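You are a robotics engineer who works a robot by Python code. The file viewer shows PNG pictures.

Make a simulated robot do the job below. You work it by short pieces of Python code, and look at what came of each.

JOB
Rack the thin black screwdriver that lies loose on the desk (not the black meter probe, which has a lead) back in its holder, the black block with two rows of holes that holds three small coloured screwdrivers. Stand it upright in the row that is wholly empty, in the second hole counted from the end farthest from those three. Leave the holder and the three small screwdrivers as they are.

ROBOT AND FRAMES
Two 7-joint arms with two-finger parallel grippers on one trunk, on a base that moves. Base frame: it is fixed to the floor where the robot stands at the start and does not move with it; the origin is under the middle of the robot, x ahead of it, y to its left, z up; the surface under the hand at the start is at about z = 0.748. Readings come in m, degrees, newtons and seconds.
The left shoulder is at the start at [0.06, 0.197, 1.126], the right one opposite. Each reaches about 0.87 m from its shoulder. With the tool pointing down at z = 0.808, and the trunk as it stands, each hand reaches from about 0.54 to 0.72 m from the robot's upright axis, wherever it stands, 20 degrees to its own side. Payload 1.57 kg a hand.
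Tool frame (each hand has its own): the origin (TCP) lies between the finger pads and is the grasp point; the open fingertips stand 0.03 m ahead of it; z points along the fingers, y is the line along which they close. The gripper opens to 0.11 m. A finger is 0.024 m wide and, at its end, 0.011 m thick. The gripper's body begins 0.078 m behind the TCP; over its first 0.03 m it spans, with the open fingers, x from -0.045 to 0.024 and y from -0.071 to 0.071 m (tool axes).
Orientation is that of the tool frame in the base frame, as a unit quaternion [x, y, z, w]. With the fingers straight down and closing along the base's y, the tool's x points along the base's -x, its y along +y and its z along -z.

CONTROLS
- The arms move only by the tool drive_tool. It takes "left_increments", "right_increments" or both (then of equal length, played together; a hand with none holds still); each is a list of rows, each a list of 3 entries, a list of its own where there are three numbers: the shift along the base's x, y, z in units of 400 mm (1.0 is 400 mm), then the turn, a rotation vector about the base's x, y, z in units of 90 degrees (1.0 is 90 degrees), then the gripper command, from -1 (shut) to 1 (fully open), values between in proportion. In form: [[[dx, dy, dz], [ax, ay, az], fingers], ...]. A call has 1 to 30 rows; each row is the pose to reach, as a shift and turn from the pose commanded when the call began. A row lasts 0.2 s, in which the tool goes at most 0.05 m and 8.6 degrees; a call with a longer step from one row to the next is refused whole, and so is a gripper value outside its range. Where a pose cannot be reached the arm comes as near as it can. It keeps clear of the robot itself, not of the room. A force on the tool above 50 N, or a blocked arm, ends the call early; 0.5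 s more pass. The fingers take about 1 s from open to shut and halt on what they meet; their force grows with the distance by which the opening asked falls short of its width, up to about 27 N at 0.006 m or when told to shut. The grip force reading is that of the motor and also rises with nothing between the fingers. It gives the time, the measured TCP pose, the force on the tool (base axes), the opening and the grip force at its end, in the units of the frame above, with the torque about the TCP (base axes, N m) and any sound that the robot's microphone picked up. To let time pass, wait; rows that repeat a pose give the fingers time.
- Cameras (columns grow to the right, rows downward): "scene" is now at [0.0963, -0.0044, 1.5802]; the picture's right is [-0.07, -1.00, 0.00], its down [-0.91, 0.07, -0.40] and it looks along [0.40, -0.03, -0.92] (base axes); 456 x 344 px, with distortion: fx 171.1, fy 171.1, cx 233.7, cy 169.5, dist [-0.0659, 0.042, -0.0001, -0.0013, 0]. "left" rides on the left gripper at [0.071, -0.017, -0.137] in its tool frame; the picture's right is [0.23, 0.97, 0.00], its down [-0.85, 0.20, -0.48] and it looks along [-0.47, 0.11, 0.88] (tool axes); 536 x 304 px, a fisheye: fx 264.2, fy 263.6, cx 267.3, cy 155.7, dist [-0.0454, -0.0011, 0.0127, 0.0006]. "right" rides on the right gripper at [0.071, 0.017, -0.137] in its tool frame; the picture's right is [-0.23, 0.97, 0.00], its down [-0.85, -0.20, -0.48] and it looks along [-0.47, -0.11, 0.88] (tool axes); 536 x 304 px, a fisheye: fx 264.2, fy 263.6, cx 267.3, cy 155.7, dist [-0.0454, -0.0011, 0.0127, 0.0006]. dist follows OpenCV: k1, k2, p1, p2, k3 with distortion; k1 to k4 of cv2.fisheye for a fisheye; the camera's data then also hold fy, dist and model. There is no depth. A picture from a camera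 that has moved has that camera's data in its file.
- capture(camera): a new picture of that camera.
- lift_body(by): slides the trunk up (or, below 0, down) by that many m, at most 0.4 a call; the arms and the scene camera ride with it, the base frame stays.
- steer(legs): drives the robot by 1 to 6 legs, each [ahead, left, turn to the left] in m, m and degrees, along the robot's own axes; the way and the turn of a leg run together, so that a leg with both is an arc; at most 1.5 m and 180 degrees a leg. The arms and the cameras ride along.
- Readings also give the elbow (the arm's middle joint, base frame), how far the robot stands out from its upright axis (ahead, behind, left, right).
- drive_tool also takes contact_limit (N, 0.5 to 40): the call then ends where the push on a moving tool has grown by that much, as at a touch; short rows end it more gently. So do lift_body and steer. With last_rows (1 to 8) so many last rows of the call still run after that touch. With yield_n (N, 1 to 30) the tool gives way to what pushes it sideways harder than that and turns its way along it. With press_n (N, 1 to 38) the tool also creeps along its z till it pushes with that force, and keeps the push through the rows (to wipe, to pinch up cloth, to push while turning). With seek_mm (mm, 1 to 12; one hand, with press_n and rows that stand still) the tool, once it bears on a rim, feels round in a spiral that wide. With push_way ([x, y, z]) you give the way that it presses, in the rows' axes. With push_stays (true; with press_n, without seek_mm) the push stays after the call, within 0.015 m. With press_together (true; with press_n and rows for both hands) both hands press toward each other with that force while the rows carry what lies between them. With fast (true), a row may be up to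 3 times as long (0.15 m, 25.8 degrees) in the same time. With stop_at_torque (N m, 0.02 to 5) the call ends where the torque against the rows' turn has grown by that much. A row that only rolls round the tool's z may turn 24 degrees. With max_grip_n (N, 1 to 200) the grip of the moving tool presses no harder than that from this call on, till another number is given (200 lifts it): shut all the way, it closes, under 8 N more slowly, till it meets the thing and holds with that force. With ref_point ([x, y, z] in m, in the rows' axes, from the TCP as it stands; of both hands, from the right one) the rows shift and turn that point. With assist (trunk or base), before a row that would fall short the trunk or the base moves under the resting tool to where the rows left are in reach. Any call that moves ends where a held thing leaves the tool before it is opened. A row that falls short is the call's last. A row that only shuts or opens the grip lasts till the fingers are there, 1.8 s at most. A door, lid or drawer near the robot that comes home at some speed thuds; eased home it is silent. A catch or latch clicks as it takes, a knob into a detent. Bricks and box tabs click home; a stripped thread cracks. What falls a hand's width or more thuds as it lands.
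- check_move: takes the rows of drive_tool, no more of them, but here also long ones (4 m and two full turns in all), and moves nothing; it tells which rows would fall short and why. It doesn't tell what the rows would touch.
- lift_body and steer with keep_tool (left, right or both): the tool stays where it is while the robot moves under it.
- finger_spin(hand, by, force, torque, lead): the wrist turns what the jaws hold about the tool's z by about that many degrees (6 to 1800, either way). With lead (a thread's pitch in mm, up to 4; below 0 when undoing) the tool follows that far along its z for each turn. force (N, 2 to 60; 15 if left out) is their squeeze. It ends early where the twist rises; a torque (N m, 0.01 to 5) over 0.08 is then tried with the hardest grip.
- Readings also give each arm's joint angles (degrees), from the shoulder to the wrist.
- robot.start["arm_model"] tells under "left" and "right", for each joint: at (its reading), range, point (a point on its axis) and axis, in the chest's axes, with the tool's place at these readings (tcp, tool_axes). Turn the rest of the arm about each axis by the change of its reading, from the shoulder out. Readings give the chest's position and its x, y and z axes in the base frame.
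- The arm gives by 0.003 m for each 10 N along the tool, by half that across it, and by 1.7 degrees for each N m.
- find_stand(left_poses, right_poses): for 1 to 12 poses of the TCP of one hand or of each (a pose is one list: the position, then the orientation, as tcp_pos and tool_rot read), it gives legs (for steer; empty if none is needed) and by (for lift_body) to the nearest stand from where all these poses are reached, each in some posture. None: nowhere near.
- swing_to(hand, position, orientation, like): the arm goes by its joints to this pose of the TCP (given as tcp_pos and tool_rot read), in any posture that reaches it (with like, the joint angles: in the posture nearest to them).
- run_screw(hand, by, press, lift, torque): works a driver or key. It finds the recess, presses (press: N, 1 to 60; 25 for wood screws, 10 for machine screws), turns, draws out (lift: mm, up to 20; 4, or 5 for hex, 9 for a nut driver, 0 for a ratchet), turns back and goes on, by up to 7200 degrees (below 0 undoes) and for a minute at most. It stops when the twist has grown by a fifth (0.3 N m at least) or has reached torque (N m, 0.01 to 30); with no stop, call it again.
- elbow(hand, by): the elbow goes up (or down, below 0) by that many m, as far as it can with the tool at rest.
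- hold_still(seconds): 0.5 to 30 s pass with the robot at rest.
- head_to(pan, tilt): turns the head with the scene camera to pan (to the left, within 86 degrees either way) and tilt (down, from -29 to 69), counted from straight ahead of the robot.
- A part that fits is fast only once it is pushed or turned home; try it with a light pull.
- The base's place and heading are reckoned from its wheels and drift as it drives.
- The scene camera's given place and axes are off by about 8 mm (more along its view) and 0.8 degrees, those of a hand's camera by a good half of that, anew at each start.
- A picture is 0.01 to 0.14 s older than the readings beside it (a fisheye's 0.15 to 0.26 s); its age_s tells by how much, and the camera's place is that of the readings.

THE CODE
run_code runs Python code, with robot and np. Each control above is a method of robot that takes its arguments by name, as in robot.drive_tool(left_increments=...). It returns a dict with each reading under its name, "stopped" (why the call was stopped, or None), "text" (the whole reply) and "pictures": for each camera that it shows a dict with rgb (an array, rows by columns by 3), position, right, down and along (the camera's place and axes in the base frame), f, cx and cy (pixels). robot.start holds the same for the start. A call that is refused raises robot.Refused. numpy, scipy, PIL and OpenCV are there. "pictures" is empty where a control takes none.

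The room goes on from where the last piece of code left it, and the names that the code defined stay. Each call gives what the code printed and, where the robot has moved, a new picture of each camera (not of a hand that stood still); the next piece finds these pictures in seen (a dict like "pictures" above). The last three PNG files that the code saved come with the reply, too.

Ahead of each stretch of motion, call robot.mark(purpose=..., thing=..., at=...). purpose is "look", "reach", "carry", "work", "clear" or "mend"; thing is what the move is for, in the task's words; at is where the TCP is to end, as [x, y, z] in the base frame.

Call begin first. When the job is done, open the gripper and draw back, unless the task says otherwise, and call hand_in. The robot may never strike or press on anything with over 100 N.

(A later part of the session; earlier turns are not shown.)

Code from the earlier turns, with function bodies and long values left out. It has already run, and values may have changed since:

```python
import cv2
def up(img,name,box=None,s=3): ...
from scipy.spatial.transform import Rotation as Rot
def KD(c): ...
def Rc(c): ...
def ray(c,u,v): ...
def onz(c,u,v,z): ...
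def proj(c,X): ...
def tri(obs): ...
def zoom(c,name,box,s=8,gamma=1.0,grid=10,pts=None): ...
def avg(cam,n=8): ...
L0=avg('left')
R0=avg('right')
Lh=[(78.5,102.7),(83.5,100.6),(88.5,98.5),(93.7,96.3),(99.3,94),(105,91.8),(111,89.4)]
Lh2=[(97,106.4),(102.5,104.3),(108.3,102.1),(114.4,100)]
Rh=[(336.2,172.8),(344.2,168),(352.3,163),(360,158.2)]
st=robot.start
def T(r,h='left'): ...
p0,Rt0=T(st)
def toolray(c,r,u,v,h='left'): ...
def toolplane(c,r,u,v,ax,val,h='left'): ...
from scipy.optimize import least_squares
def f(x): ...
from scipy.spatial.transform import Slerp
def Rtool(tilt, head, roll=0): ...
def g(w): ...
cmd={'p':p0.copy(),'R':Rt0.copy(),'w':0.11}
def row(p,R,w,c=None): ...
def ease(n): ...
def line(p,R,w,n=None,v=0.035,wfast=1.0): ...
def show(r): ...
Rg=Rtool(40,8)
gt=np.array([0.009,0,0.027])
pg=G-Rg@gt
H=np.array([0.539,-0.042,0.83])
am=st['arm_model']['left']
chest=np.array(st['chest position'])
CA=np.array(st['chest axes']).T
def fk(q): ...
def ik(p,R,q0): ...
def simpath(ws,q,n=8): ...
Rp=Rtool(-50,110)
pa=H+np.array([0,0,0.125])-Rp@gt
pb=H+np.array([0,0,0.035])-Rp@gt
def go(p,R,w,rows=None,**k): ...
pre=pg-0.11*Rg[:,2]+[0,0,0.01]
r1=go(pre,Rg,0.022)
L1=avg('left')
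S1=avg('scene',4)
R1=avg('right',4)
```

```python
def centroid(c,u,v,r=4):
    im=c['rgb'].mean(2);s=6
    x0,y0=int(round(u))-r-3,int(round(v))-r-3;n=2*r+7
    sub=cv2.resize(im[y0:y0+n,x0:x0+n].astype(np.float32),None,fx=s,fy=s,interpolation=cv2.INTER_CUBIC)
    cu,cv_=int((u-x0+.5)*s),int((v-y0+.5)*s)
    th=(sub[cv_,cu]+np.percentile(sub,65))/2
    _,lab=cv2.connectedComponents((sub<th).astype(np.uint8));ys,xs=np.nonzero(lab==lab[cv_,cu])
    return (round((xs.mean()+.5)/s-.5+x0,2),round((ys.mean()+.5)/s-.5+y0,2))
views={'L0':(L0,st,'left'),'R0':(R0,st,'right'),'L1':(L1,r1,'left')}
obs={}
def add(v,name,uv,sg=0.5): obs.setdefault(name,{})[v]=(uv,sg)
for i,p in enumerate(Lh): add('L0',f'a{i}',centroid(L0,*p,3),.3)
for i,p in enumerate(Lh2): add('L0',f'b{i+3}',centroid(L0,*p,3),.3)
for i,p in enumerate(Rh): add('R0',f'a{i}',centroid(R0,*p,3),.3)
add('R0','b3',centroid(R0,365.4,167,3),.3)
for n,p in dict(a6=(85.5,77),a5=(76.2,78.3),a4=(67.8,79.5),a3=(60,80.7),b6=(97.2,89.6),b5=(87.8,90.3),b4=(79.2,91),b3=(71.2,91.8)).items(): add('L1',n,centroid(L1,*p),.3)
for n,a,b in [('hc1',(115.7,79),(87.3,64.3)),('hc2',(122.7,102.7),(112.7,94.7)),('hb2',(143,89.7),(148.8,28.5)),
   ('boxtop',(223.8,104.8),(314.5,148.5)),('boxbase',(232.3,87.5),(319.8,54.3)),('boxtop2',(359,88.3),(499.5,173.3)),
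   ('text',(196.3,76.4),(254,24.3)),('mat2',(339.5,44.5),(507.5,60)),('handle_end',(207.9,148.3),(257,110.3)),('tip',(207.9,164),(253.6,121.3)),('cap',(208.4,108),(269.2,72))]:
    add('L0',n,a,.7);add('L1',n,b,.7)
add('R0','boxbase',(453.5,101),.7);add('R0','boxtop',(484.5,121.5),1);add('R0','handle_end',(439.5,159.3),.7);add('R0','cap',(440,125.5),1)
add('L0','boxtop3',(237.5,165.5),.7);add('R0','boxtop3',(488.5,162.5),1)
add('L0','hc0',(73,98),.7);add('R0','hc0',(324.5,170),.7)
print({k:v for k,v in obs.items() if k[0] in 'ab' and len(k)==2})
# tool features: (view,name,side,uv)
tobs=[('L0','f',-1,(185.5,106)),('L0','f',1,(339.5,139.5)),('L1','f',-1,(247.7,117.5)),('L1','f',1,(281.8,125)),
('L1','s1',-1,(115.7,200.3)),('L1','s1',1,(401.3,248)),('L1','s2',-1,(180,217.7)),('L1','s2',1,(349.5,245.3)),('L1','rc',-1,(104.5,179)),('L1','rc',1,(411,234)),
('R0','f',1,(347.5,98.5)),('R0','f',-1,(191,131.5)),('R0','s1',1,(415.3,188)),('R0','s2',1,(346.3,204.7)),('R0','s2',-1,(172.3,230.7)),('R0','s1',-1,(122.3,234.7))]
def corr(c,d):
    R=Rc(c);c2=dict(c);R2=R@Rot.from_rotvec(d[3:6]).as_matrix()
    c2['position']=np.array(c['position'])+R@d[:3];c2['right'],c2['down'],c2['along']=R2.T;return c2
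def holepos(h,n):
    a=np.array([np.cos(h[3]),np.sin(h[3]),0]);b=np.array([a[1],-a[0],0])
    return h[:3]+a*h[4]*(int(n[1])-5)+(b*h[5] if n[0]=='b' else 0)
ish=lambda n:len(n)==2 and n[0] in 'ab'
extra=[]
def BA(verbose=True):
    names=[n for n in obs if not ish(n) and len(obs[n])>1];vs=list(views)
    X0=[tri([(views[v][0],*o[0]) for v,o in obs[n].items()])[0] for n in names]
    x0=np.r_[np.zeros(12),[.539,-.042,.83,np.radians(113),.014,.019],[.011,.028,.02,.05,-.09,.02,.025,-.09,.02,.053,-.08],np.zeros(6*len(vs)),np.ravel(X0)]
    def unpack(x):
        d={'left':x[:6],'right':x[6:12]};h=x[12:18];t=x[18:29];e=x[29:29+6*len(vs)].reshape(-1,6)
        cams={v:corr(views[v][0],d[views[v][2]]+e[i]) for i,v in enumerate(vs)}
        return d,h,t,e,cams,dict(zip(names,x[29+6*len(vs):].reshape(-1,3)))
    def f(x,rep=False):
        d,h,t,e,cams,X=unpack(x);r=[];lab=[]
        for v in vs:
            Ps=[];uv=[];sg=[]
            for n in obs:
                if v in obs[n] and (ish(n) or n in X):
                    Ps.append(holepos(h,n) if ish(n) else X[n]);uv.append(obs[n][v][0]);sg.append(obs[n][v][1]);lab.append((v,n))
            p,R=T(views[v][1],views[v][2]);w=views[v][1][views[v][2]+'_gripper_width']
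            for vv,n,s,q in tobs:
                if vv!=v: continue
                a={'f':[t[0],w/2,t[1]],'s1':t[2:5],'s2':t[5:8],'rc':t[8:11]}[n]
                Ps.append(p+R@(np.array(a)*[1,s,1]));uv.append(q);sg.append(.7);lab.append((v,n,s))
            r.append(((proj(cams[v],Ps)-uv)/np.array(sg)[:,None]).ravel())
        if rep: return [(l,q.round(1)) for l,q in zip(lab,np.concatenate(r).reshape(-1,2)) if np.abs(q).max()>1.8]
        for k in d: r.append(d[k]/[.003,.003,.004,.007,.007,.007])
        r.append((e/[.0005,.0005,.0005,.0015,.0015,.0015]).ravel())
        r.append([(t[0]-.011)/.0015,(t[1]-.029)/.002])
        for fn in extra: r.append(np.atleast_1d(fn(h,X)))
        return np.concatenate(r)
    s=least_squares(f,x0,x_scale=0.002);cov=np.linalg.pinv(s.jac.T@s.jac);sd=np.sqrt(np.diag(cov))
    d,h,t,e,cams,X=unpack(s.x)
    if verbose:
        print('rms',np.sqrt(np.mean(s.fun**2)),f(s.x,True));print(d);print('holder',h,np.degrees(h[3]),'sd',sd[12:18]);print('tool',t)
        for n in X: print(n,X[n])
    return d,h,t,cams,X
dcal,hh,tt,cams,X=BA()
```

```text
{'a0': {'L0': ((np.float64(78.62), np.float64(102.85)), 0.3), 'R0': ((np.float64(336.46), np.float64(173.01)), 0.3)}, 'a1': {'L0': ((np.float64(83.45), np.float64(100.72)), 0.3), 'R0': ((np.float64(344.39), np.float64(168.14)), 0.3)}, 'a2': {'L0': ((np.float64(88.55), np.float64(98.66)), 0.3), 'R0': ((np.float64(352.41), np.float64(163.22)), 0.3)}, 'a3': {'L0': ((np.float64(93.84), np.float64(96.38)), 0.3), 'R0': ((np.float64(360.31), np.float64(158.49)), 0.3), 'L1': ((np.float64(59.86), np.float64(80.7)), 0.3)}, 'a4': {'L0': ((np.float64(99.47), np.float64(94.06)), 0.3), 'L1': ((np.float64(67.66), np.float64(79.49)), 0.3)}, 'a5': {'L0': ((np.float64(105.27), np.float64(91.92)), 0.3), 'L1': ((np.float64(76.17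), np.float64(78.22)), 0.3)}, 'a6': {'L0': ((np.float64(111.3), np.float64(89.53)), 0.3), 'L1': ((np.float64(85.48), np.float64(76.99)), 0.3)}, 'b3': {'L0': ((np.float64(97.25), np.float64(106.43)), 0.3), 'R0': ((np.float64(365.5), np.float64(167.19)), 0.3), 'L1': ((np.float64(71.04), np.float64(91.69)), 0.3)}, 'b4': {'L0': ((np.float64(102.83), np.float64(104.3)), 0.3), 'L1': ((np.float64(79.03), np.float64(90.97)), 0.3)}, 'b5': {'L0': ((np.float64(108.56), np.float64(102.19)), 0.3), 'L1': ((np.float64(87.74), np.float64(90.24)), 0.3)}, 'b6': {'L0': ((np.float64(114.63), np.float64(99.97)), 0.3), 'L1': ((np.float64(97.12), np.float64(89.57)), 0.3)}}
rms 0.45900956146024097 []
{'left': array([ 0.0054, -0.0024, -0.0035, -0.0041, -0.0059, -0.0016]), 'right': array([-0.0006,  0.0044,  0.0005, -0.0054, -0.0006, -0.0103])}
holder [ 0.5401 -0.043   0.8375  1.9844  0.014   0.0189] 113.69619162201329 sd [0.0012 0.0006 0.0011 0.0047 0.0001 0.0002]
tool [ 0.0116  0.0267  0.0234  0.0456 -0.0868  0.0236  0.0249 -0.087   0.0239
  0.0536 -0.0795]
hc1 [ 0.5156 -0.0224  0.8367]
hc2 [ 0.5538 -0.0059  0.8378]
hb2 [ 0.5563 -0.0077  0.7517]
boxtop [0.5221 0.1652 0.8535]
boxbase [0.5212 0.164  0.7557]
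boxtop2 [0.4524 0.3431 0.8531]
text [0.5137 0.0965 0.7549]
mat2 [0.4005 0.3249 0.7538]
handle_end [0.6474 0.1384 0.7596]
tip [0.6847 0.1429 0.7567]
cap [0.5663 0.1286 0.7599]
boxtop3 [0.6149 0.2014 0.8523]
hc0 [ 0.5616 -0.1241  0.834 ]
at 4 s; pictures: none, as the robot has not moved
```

```python
c1=cams['L1']
for uv in [(83,225),(70,229),(39,277),(40,300),(425,277),(440,303),(429,270),(77,213)]: print(uv,toolplane(c1,r1,*uv,0,0.024))
zc=.7592
A=onz(c1,269.6,70.7,zc);B=onz(c1,257,110.3,zc);print('butt',A,'hend',B,np.degrees(np.arctan2(*(B-A)[1::-1])))
print('diam',np.linalg.norm(onz(c1,260,90,zc)-onz(c1,266.8,91.5,zc)))
ax=(B-A)/np.linalg.norm(B-A);lat=np.cross([0,0,1],ax)
for uv in [(280,45),(270,54),(260,65),(250,71.5),(240,75),(230,75.3)]:
    q=onz(c1,*uv,.757)-A;print('cable s,lat',q@ax,q@lat)
bc=X['boxtop'];e1=X['boxtop3']-bc;e1[2]=0;l1=np.linalg.norm(e1);e1/=l1;e2=np.cross([0,0,1],e1)
def sdbox(P):
    q=np.c_[(P-bc)@e1-l1/2,(P-bc)@e2-.095,P[:,2]-(bc[2]-.05)];d=np.abs(q)-[l1/2,.095,.05]
    return np.linalg.norm(np.maximum(d,0),axis=1)+np.minimum(d.max(1),0)
def grid(a,b,c): return np.array(np.meshgrid(np.linspace(*a,30),np.linspace(*b,25),np.linspace(*c,12))).reshape(3,-1).T
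body=grid((-.045,.024),(0,.055),(-.14,-.078));body2=np.r_[grid((-.024,.024),(0,.055),(-.1,-.078)),grid((-.045,.024),(0,.055),(-.14,-.097))]
gt=np.array([0.009,0,0.0255])
for s in (.015,.02,.025):
  for tilt in (35,40,45,50):
    out=[]
    for roll in (0,3,5):
        R=Rtool(tilt,7,roll);p=A+ax*s-R@gt
        out.append((round(sdbox(p+body@R.T).min()*1000,1),round(sdbox(p+body2@R.T).min()*1000,1)))
    print(s,tilt,np.array(out).tolist())
print(Rtool(40,7,5))
```

```text
(83, 225) [ 0.024  -0.0496 -0.1001]
(70, 229) [ 0.024  -0.0525 -0.103 ]
(39, 277) [ 0.024  -0.0525 -0.1198]
(40, 300) [ 0.024  -0.049  -0.1248]
(425, 277) [ 0.024   0.0501 -0.1001]
(440, 303) [ 0.024   0.0518 -0.1108]
(429, 270) [ 0.024   0.0536 -0.0972]
(77, 213) [ 0.024  -0.0538 -0.0969]
butt [0.5649 0.1285 0.7592] hend [0.6486 0.1386 0.7592] 6.873355868471024
diam 0.008008484147783707
cable s,lat -0.03832546911773855 0.0019132970194096562
cable s,lat -0.02278563561082012 -0.004481956219086825
cable s,lat -0.0028821247542396406 -0.011038140342862551
cable s,lat 0.011432914357994373 -0.019591907141879784
cable s,lat 0.021337719932098403 -0.02953043299247373
cable s,lat 0.025692978048950526 -0.040549105297297716
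0.015 35 [[-4.0, -3.9], [-1.8, -2.1], [-0.4, -0.6]]
0.015 40 [[-3.2, -3.4], [-0.8, -1.1], [0.0, 0.0]]
0.015 45 [[-1.4, -1.7], [0.1, 0.2], [1.6, 1.6]]
0.015 50 [[0.5, 1.7], [2.5, 2.9], [4.3, 4.2]]
0.02 35 [[-5.8, -5.8], [-4.0, -4.0], [-2.7, -2.5]]
0.02 40 [[-5.0, -5.5], [-3.5, -3.6], [-2.0, -2.2]]
0.02 45 [[-4.3, -4.3], [-2.2, -2.2], [-0.7, -1.2]]
0.02 50 [[-2.8, -2.5], [-0.3, -0.9], [0.6, 0.7]]
0.025 35 [[-8.1, -8.0], [-5.8, -5.9], [-4.3, -4.7]]
0.025 40 [[-7.8, -7.6], [-5.2, -5.9], [-4.4, -4.2]]
0.025 45 [[-6.5, -6.9], [-4.8, -4.6], [-3.7, -3.8]]
0.025 50 [[-4.8, -5.0], [-3.6, -3.5], [-2.2, -2.0]]
[[-0.7672 -0.1214  0.6299]
 [-0.0378  0.9888  0.1446]
 [-0.6403  0.0872 -0.7631]]
at 4 s; pictures: none, as the robot has not moved
```

```python
for s in (.014,.018):
  for tilt in (10,20,30,40,45,50,53,56):
    out=[]
    for roll,dy in ((0,0),(0,4),(0,7),(2,4),(2,7),(3,5)):
        R=Rtool(tilt,6.9+dy,roll);p=A+ax*s-R@gt
        out.append(round(sdbox(p+body@R.T).min()*1000,1))
    print(s,tilt,np.array(out).tolist(),'cam',p+R@[.071,-.013,-.139],'wrist',p-0.243*R[:,2])
zoom(R1,'a.png',(330,0,536,220),6,0.6,20)
zoom(S1,'b.png',(140,110,320,220),9,0.6,10)
```

```text
0.014 10 [5.0, 5.0, 5.0, 6.8, 6.8, 7.7] cam [0.4954 0.0912 0.9095] wrist [0.5447 0.1087 1.0248]
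0.014 20 [-2.2, -1.3, -0.5, -0.3, 0.5, 0.9] cam [0.4708 0.087  0.8917] wrist [0.4999 0.0999 1.0142]
0.014 30 [-3.8, -2.5, -1.3, -0.9, 0.3, -0.0] cam [0.4496 0.0837 0.8698] wrist [0.4576 0.0919 0.9959]
0.014 40 [-2.9, -0.2, 1.3, 0.5, 2.4, 2.1] cam [0.4324 0.0814 0.8446] wrist [0.4189 0.0851 0.9704]
0.014 45 [-1.4, 1.1, 3.3, 2.7, 4.9, 4.2] cam [0.4255 0.0807 0.8309] wrist [0.4013 0.0823 0.9552]
0.014 50 [0.8, 4.0, 6.5, 5.7, 8.0, 7.3] cam [0.4198 0.0803 0.8167] wrist [0.3851 0.0797 0.9384]
0.014 53 [2.4, 6.1, 8.8, 7.8, 10.3, 9.4] cam [0.4169 0.0801 0.8079] wrist [0.3761 0.0784 0.9277]
0.014 56 [4.7, 8.6, 11.3, 10.2, 12.8, 11.8] cam [0.4145 0.0801 0.7991] wrist [0.3676 0.0772 0.9166]
0.018 10 [5.0, 5.0, 5.0, 6.8, 6.9, 7.8] cam [0.4994 0.0917 0.9095] wrist [0.5487 0.1092 1.0248]
0.018 20 [-2.2, -2.2, -1.9, -0.5, -0.4, 0.5] cam [0.4748 0.0875 0.8917] wrist [0.5039 0.1004 1.0142]
0.018 30 [-5.0, -3.8, -2.6, -2.0, -0.9, -1.2] cam [0.4536 0.0842 0.8698] wrist [0.4616 0.0924 0.9959]
0.018 40 [-4.8, -2.2, -0.7, -1.4, 0.1, -0.3] cam [0.4364 0.0819 0.8446] wrist [0.4229 0.0856 0.9704]
0.018 45 [-3.1, -1.2, 0.5, 0.4, 2.3, 1.5] cam [0.4295 0.0812 0.8309] wrist [0.4053 0.0827 0.9552]
0.018 50 [-1.1, 1.0, 3.5, 2.8, 5.1, 4.4] cam [0.4237 0.0807 0.8167] wrist [0.3891 0.0802 0.9384]
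0.018 53 [-0.3, 3.0, 5.7, 4.7, 7.2, 6.3] cam [0.4209 0.0806 0.8079] wrist [0.38   0.0789 0.9277]
0.018 56 [1.5, 5.4, 8.1, 6.9, 9.6, 8.5] cam [0.4185 0.0806 0.7991] wrist [0.3716 0.0777 0.9166]
at 4 s; pictures: a.png, b.png
```

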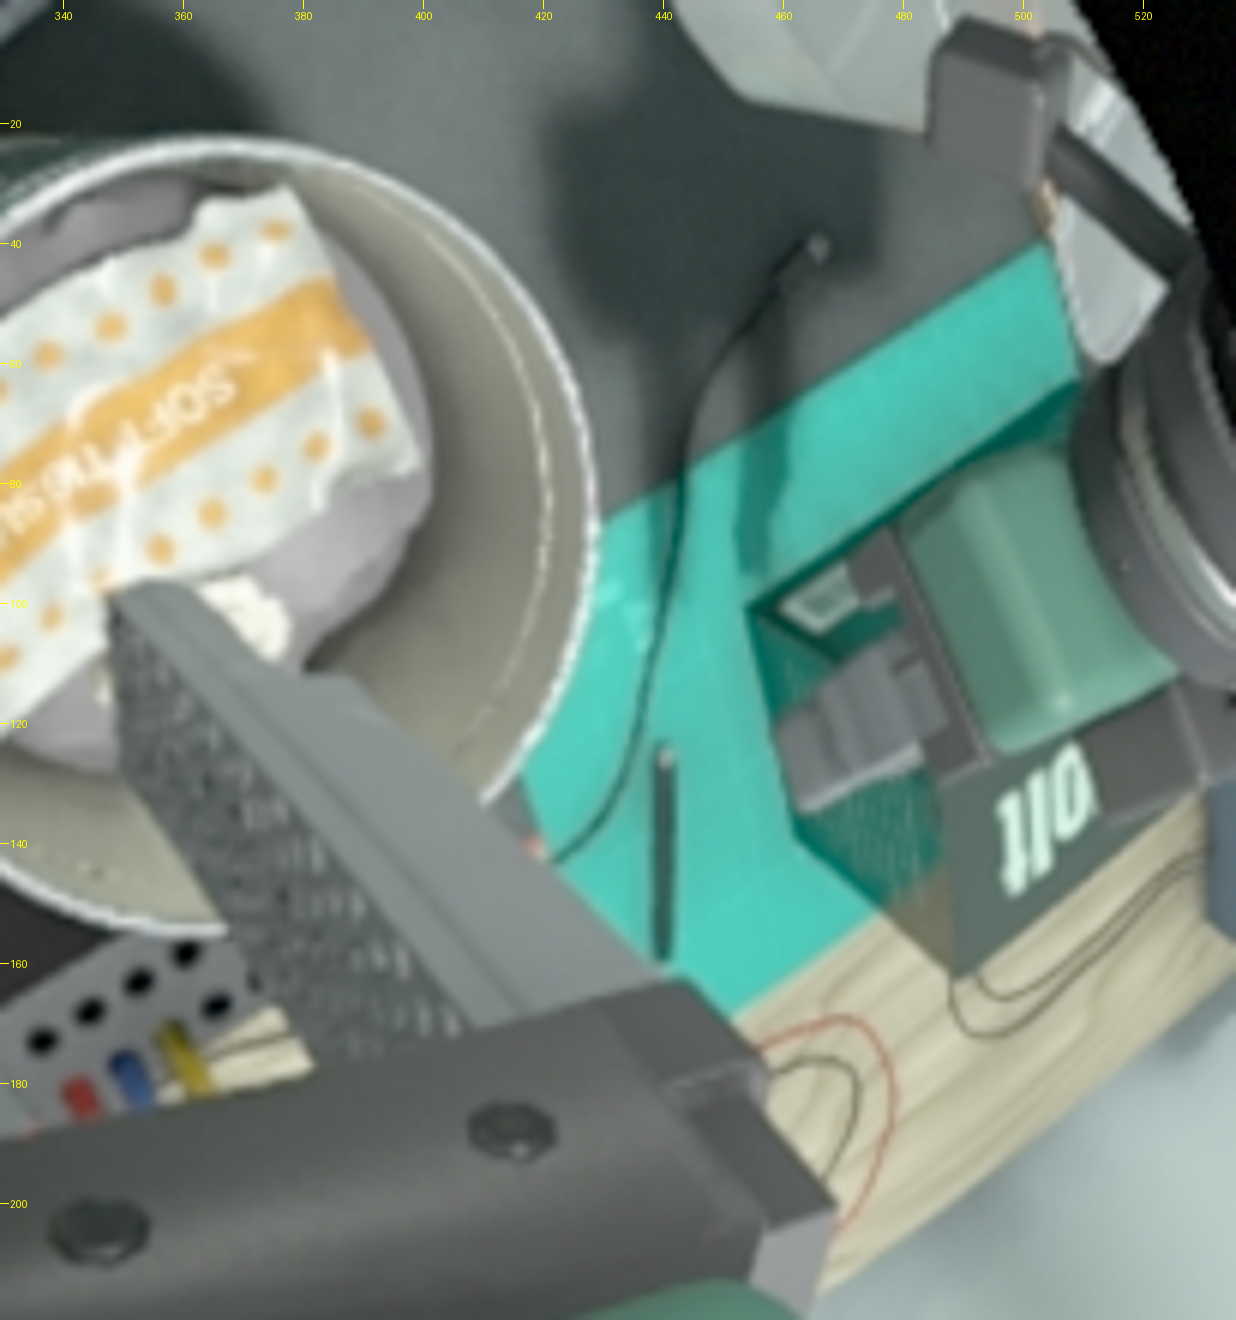

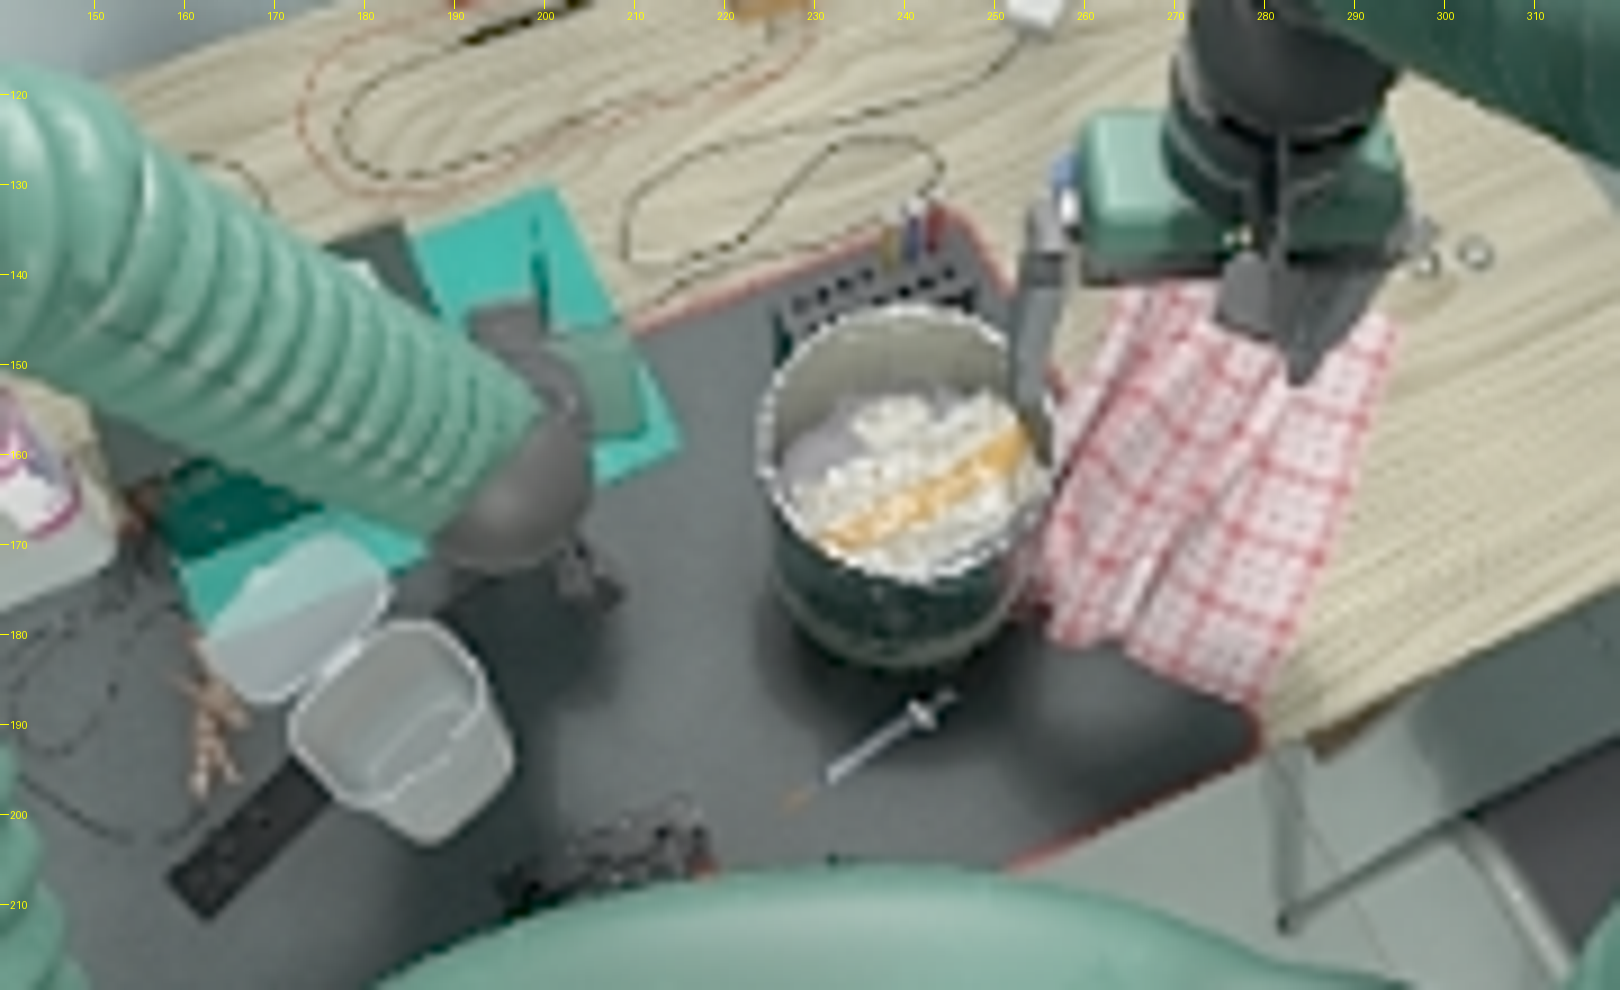

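```python
Rg=Rtool(52.5,11.9,1);G=A+ax*0.016;pg=G-Rg@gt
print('clear',sdbox(pg+body@Rg.T).min(),pg)
p2=pg-0.018*Rg[:,2]+[0,0,0.007]
sl=Slerp([0,1],Rot.from_matrix([cmd['R'],Rg]))
print([round(sdbox(cmd['p']+s*(p2-cmd['p'])+body@sl(s).as_matrix().T).min(),3) for s in np.linspace(0,1,8)])
rows=line(p2,Rg,0.016,n=7)
ck=robot.check_move(left_increments=rows+[row(pg,Rg,.016)]);print(ck['text'])
if 'every row' in ck['text']:
    robot.mark(purpose='reach',thing='thin black screwdriver',at=[float(x) for x in pg])
    r2=go(p2,Rg,0.016,rows)
    L2=avg('left');R2=avg('right',4)
    c2=corr(L2,dcal['left'])
    zoom(L2,'a.png',(180,50,380,220),7,0.6,10,proj(c2,[A,B,X['tip'],G,X['boxbase']]))
    zoom(R2,'b.png',(380,0,536,190),6,0.6,20)
```

```text
clear 0.0059107816799562575 [0.5664 0.127  0.7819]
[np.float64(0.11), np.float64(0.097), np.float64(0.085), np.float64(0.073), np.float64(0.062), np.float64(0.05), np.float64(0.039), np.float64(0.028)]
every row is in reach
stopped None
time_s 6.0
left_tcp_pos [0.5525, 0.1227, 0.8016]
left_tool_rot [-0.09, 0.893, 0.052, 0.438]
left_force [0.8, -0.4, -0.1]
left_torque [-0.03, 0.0, 0.02]
left_gripper_width 0.0157
left_grip_force 0.1
left_joint angles [5.6, 63.9, 27.0, 120.7, -147.3, 65.0, 154.7]
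left_elbow [0.3513, 0.2096, 1.2384]
chest position [0.0029, 0.0005, 1.1254]
robot x, y, heading [-0.0011, -0.0003, 0.2]
at 6 s; pictures: scene, left, a.png, b.png
```

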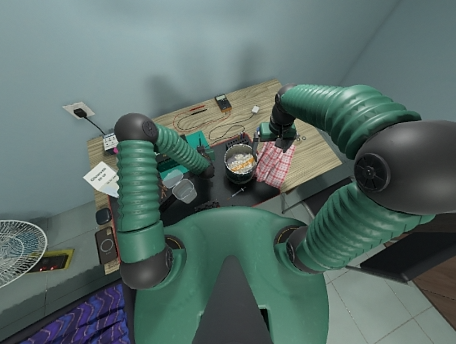

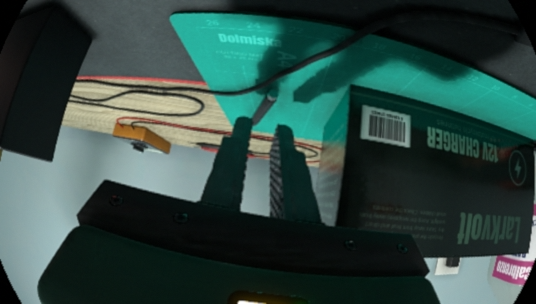

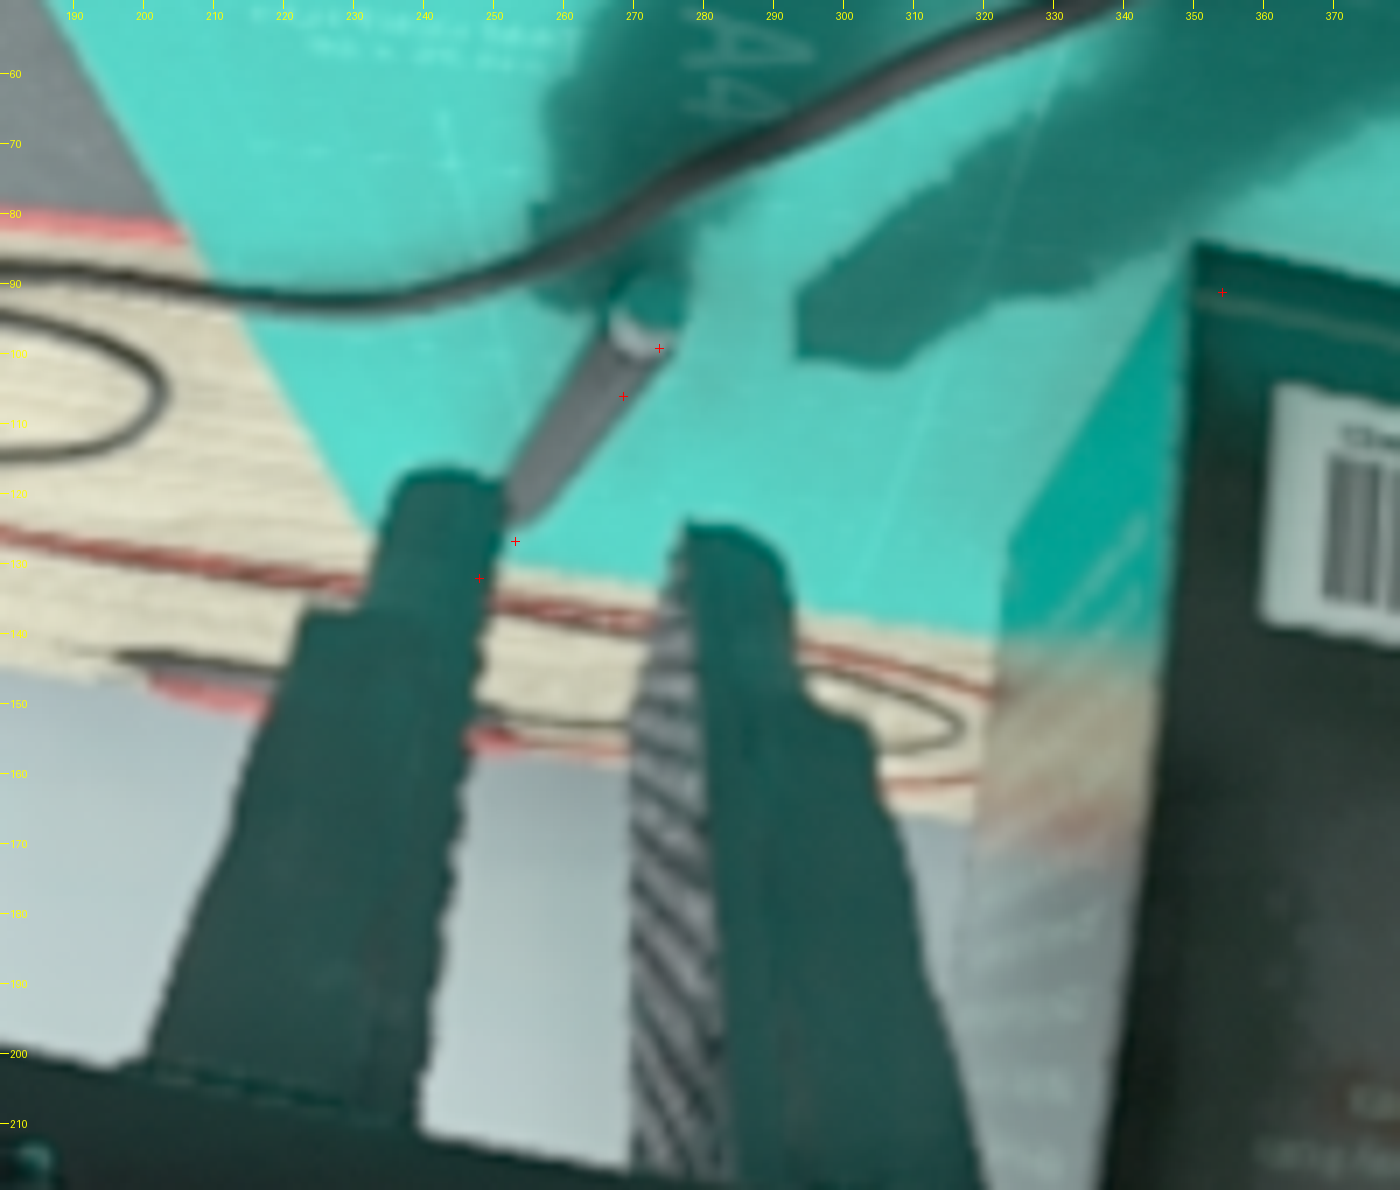

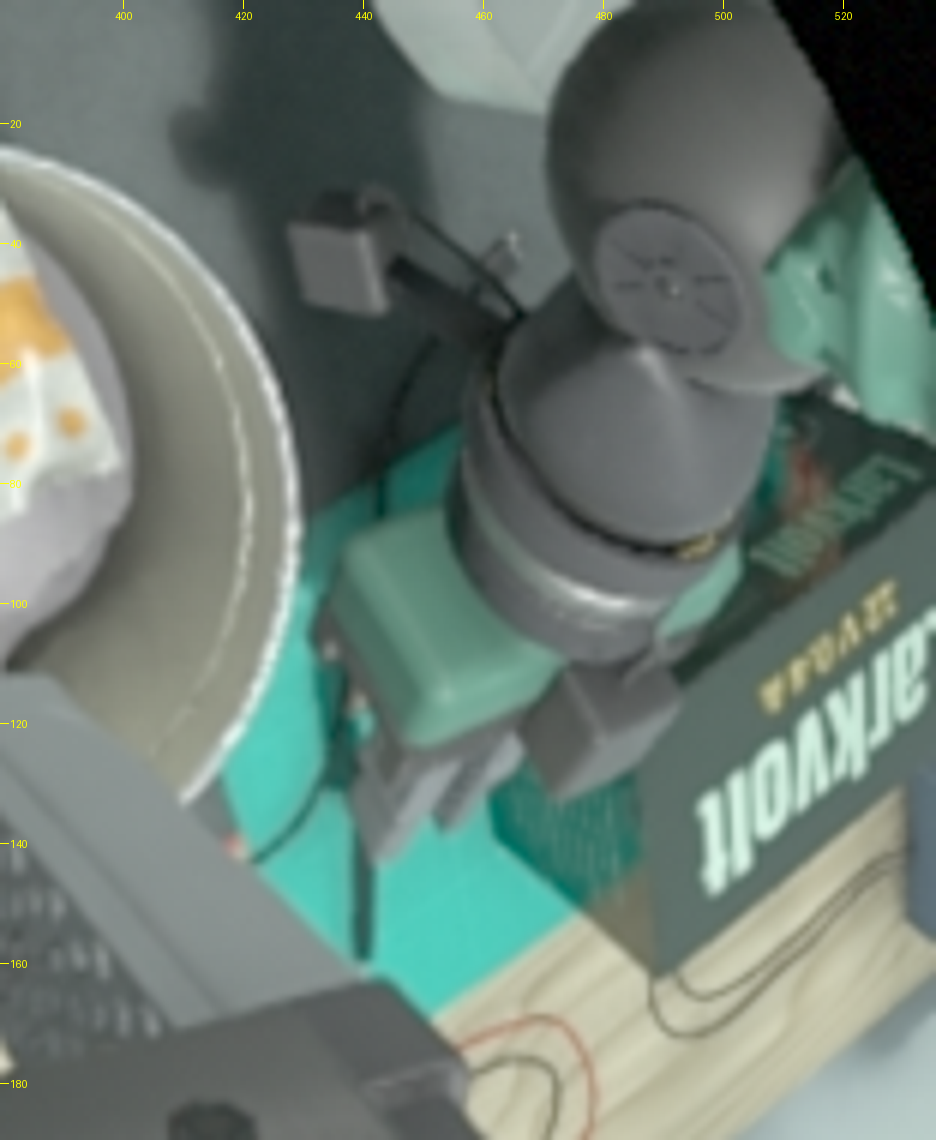

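```python
zoom(L2,'a.png',(0,0,300,190),5,0.55,20,proj(c2,[X[k] for k in ('hc1','hc2','hb2','text')]))
zoom(L2,'b.png',(300,60,536,280),6,0.5,20,proj(c2,[X[k] for k in ('boxtop','boxtop2','boxbase','mat2')]))
zoom(L2,'c.png',(235,75,300,140),16,0.6,5)
```

```text
at 6 s; pictures: a.png, b.png, c.png
```

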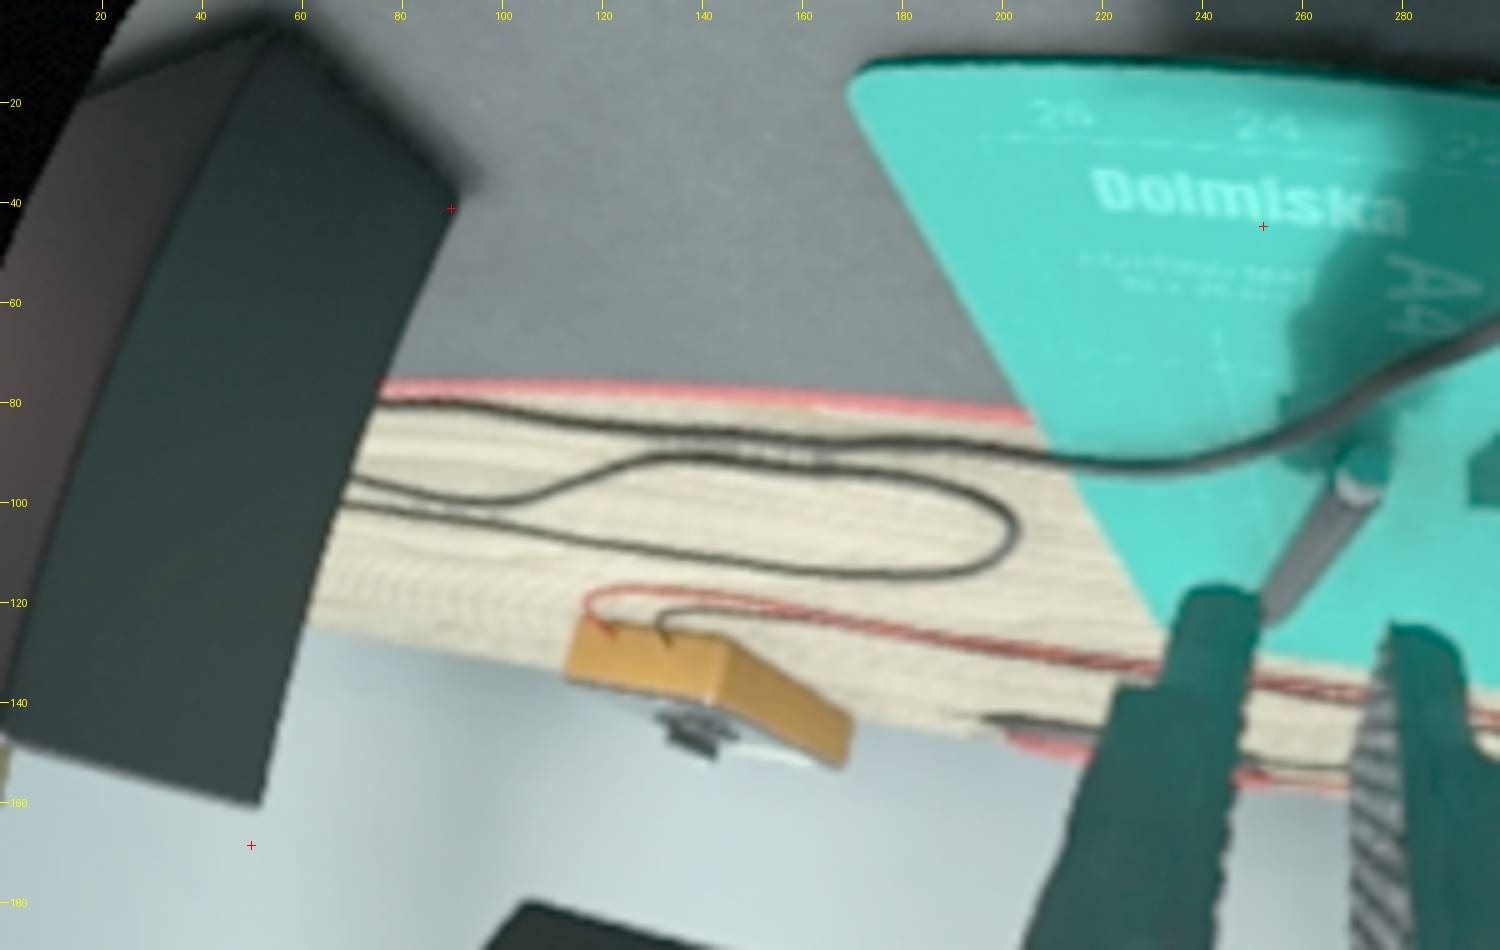

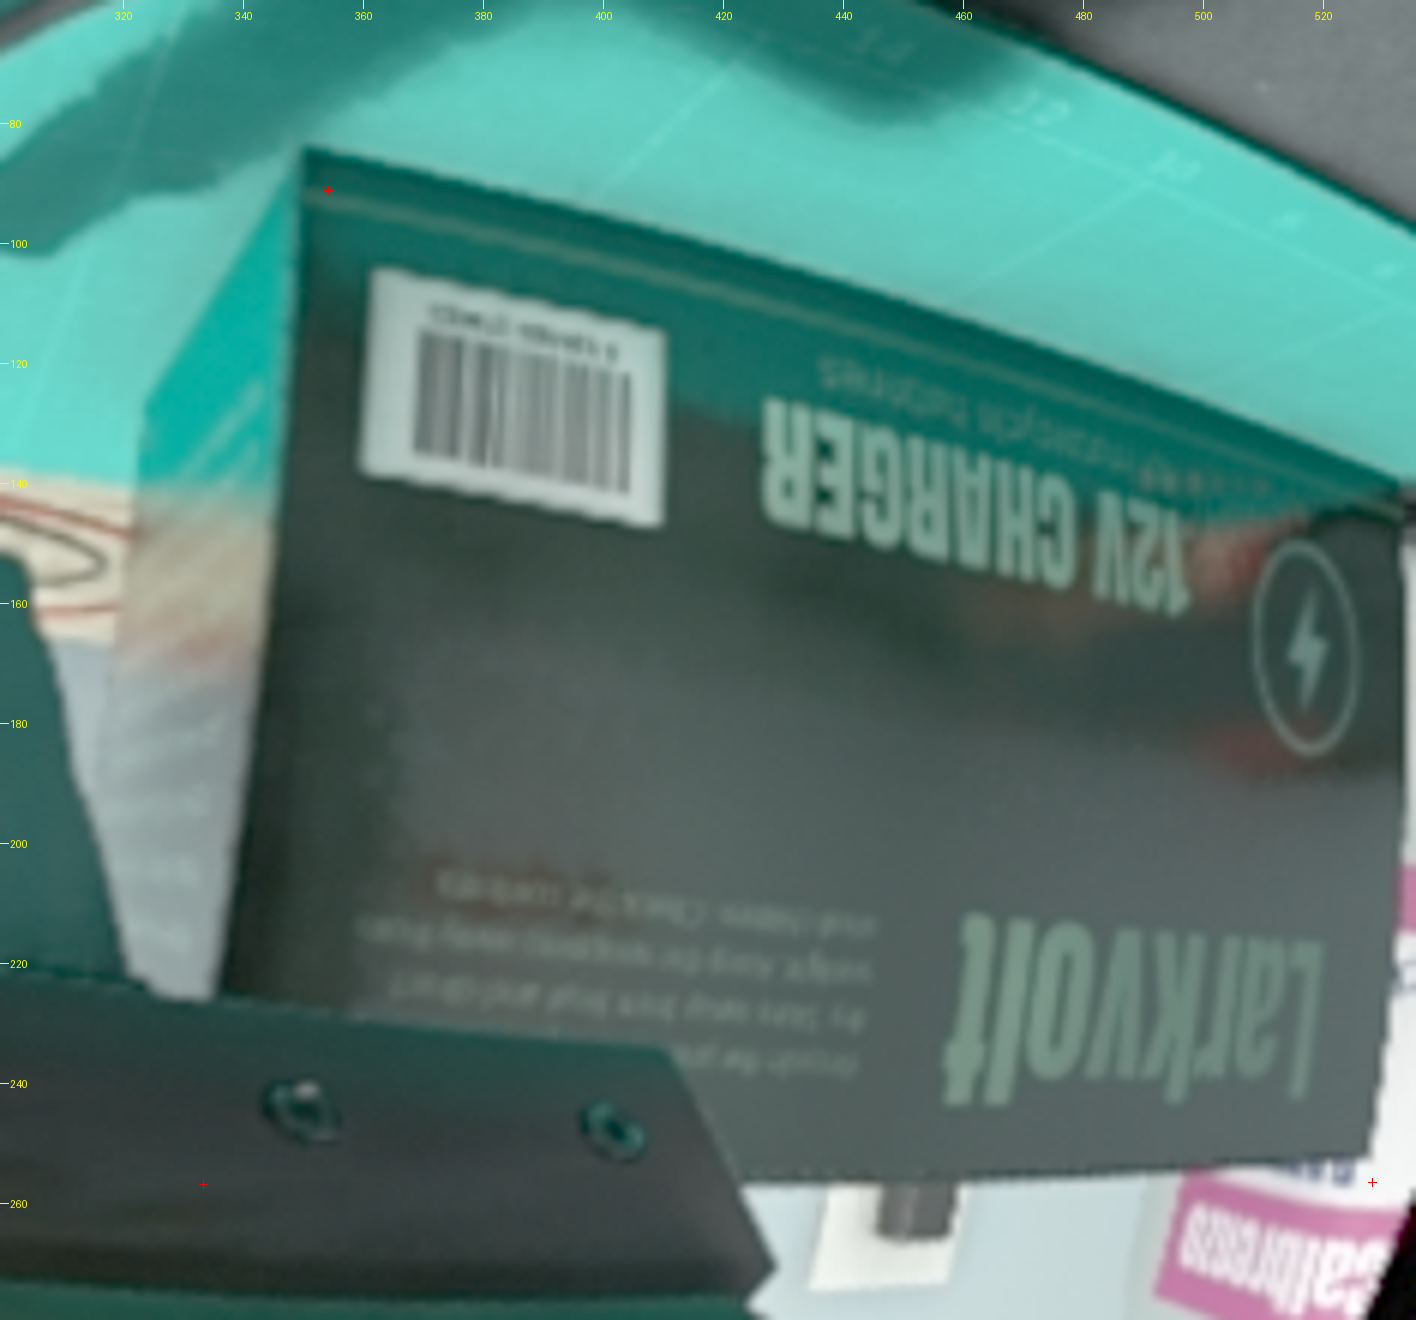

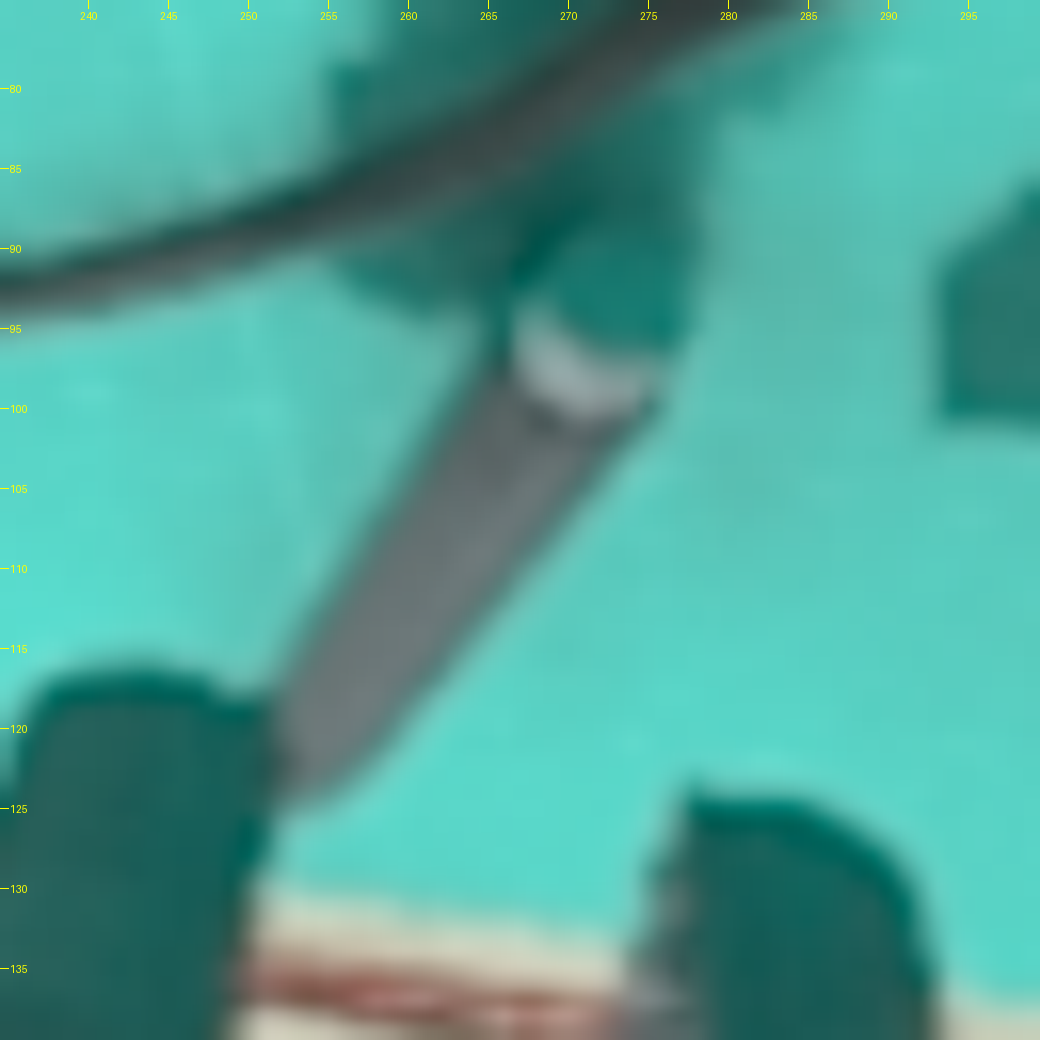

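```python
views['L2']=(L2,r2,'left')
for n,p in dict(hc2=(51.7,161.7),hb2=(92,38),text=(249.5,39.7),boxbase=(349.7,83.7),boxtop2=(528,252.3),handle_end=(253,122)).items(): add('L2',n,p,1 if n in('text','handle_end','hb2') else .7)
for n,a,b in [('bc1',(328,64.2),(361.5,103.8)),('bc2',(364,69.2),(410,114.5)),('bc3',(365.5,87.2),(410,147.3)),('bc4',(327.3,82.2),(359.3,138.2)),('bolt',(467,106),(517.3,167.5)),('m1',(135.7,141),(112,135.3)),('m2',(182.5,166),(168,153.5))]:
    add('L1',n,a,.7);add('L2',n,b,.7)
del obs['cap']
add('L0','butt',(208.5,105.8),.7);add('L1','butt',(270.2,69.3),.7);add('L2','butt',(273.2,92.6),.7);add('R0','butt',(440,123.7),1)
tobs+=[('L2','f',-1,(251.7,118)),('L2','f',1,(277.5,123.7))]
dcal,hh,tt,cams,X=BA()
for v in ('L0','L1','L2'):
    p,R=T(views[v][1]);c=views[v][0];print(v,R.T@(c['position']-p),R.T@c['along'],cams[v]['position']-corr(c,dcal['left'])['position'])
```

```text
rms 0.6118608490560206 [(('L1', 'f', -1), array([1.5, 2.1])), (('L2', 'f', -1), array([ 2.2, -0.3])), (('L2', 'f', 1), array([-2.2, -1.4]))]
{'left': array([ 0.0055, -0.0016, -0.0037, -0.0045, -0.0061, -0.0016]), 'right': array([ 0.    ,  0.0044,  0.0009, -0.0083, -0.0041, -0.0095])}
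holder [ 0.5416 -0.0439  0.837   1.9848  0.0141  0.019 ] 113.71929224910532 sd [0.0011 0.0005 0.001  0.0046 0.0001 0.0002]
tool [ 0.0111  0.0262  0.0225  0.0461 -0.0861  0.0225  0.0253 -0.0861  0.0229
  0.0542 -0.0787]
hc1 [ 0.517  -0.0232  0.8362]
hc2 [ 0.5578 -0.0075  0.8354]
hb2 [ 0.5595 -0.009   0.7488]
boxtop [0.5236 0.1654 0.8529]
boxbase [0.5252 0.1646 0.7509]
boxtop2 [0.4535 0.3449 0.8517]
text [0.5162 0.0959 0.752 ]
mat2 [0.4011 0.3256 0.753 ]
handle_end [0.6515 0.1387 0.756 ]
tip [0.6872 0.143  0.7553]
boxtop3 [0.6179 0.2016 0.8501]
hc0 [ 0.5632 -0.1252  0.8336]
bc1 [0.5244 0.1739 0.7616]
bc2 [0.5113 0.2072 0.761 ]
bc3 [0.5109 0.2072 0.7837]
bc4 [0.5242 0.1738 0.7843]
bolt [0.4659 0.3186 0.7797]
m1 [ 0.8466 -0.0543  0.7773]
m2 [0.9298 0.0463 0.7781]
butt [0.5658 0.1284 0.7558]
L0 [ 0.0702 -0.016  -0.1384] [-0.466   0.1074  0.8783] [-0.0007  0.     -0.0001]
L1 [ 0.0708 -0.0168 -0.1356] [-0.4665  0.1124  0.8773] [ 0.0005 -0.0004 -0.0002]
L2 [ 0.0704 -0.0171 -0.1371] [-0.4656  0.11    0.8781] [-0.0004  0.0005  0.0006]
at 6 s; pictures: none, as the robot has not moved
```

```python
import inspect
def nomcam(h,c):
    s=1 if h=='left' else -1
    n=dict(c);n['position']=np.array([.0707,-.017*s,-.137]);n['right']=np.array([.228*s,.9737,0]);n['down']=np.array([-.855,.2003*s,-.4785]);n['along']=np.array([-.466,.1092*s,.878]);return n
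NOM={'left':nomcam('left',L0),'right':nomcam('right',R0)}
def toolpose(c,h='left'):
    R=Rc(c)@Rc(NOM[h]).T;return np.array(c['position'])-R@NOM[h]['position'],R
def fixread(c,r,h='left'):
    p,R=toolpose(c,h);r=dict(r);r[h+'_tcp_pos']=p;r[h+'_tool_rot']=Rot.from_matrix(R).as_quat();return r
for v,(c,r,h) in list(views.items()):
    print(v,T(r,h)[0],toolpose(c,h)[0],Rot.from_matrix(T(r,h)[1]@toolpose(c,h)[1].T).as_rotvec(degrees=True))
    views[v]=(c,fixread(c,r,h),h)
dcal,hh,tt,cams,X=BA()
print('cmd',cmd['p'],Rot.from_matrix(toolpose(L2)[1]@cmd['R'].T).as_rotvec(degrees=True))
A=X['butt'];B=X['handle_end'];ax=(B-A)*[1,1,0];ax/=np.linalg.norm(ax);lat=np.cross([0,0,1],ax)
bc=X['boxtop']
for tilt,dy,s in ((52.5,5,.016),(52.5,5,.015),(54,5,.016),(54,5,.015),(54,6,.016)):
    R=Rtool(tilt,6.9+dy,1);p=A+ax*s-R@gt;print(tilt,dy,s,sdbox(p+body@R.T).min(),p)
for uv in [(260,65),(250,71.5),(245,73.7),(240,75)]:
    q=onz(cams['L1'],*uv,.7537)-A;print('cable s,lat',q@ax,q@lat)
CT=corr(NOM['left'],dcal['left'])
def tplane(u,v,axi,val):
    o,d=ray(CT,u,v);return o+d*(val-o[axi])/d[axi]
for uv in [(243,116),(237,117.5),(235,122),(284,124.3),(291,128.5),(293,135)]: print(uv,tplane(*uv,0,.012))
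for uv in [(277.5,123.7),(269.7,150),(269.7,200)]: print(uv,tplane(*uv,1,.0079))
```

```text
L0 [0.4754 0.2124 1.0624] [0.4759 0.2131 1.0638] [ 0.088  -0.0036  0.0428]
R0 [ 0.4153 -0.1742  1.019 ] [ 0.4122 -0.1752  1.0189] [-0.0158  0.1269 -0.0525]
L1 [0.5009 0.1202 0.8788] [0.5017 0.121  0.8778] [-0.0152  0.0573 -0.2007]
L2 [0.5525 0.1227 0.8016] [0.5526 0.1227 0.8019] [ 0.0465 -0.0002 -0.0559]
rms 0.5664109515136421 [(('L1', 'f', -1), array([2.3, 1.9])), (('L2', 'f', 1), array([-2.7, -1.1]))]
{'left': array([ 0.0062, -0.0008, -0.0039, -0.0035, -0.0085,  0.0005]), 'right': array([-0.0018,  0.0024, -0.0015, -0.0124, -0.003 , -0.0077])}
holder [ 0.5416 -0.0441  0.8368  1.9809  0.0141  0.0191] 113.49614267382213 sd [0.0011 0.0005 0.001  0.0046 0.0001 0.0002]
tool [ 0.0108  0.0258  0.0226  0.0458 -0.0879  0.0228  0.025  -0.0881  0.0224
  0.0545 -0.0798]
hc1 [ 0.5171 -0.0233  0.8359]
hc2 [ 0.5573 -0.0074  0.8357]
hb2 [ 0.559  -0.0088  0.749 ]
boxtop [0.5238 0.1659 0.8531]
boxbase [0.5251 0.1649 0.7514]
boxtop2 [0.4541 0.3453 0.8524]
text [0.516  0.0963 0.7523]
mat2 [0.4017 0.3265 0.7533]
handle_end [0.6517 0.1388 0.7563]
tip [0.6877 0.1429 0.7552]
boxtop3 [0.6175 0.2017 0.8517]
hc0 [ 0.5631 -0.126   0.8331]
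bc1 [0.524  0.174  0.7623]
bc2 [0.5111 0.2072 0.7619]
bc3 [0.5106 0.2073 0.7844]
bc4 [0.5238 0.1739 0.785 ]
bolt [0.4661 0.3183 0.7807]
m1 [ 0.8457 -0.055   0.7774]
m2 [0.929  0.0454 0.7782]
butt [0.5657 0.1286 0.7562]
cmd [0.5525 0.1238 0.7998] [-0.2718  0.1182  0.0636]
52.5 5 0.016 0.005235718986749395 [0.5672 0.127  0.7788]
52.5 5 0.015 0.005986369204257958 [0.5662 0.1269 0.7788]
54 5 0.016 0.006458687624196772 [0.5666 0.1269 0.7784]
54 5 0.015 0.0071890062748865636 [0.5656 0.1268 0.7784]
54 6 0.016 0.007263189371394555 [0.5667 0.1267 0.7784]
cable s,lat 0.0004145305971482727 -0.010954091334502687
cable s,lat 0.014973026812275055 -0.019686382547706088
cable s,lat 0.02075749136159852 -0.024581403722039596
cable s,lat 0.02504141034885583 -0.029824335606247903
(243, 116) [ 0.012  -0.0149  0.0243]
(237, 117.5) [ 0.012  -0.0184  0.0194]
(235, 122) [ 0.012  -0.0188  0.0113]
(284, 124.3) [0.012  0.0132 0.0252]
(291, 128.5) [0.012  0.0177 0.0203]
(293, 135) [0.012  0.0182 0.0101]
(277.5, 123.7) [0.0142 0.0079 0.0178]
(269.7, 150) [-0.0078  0.0079  0.0222]
(269.7, 200) [-0.0079  0.0079 -0.0332]
at 6 s; pictures: none, as the robot has not moved
```

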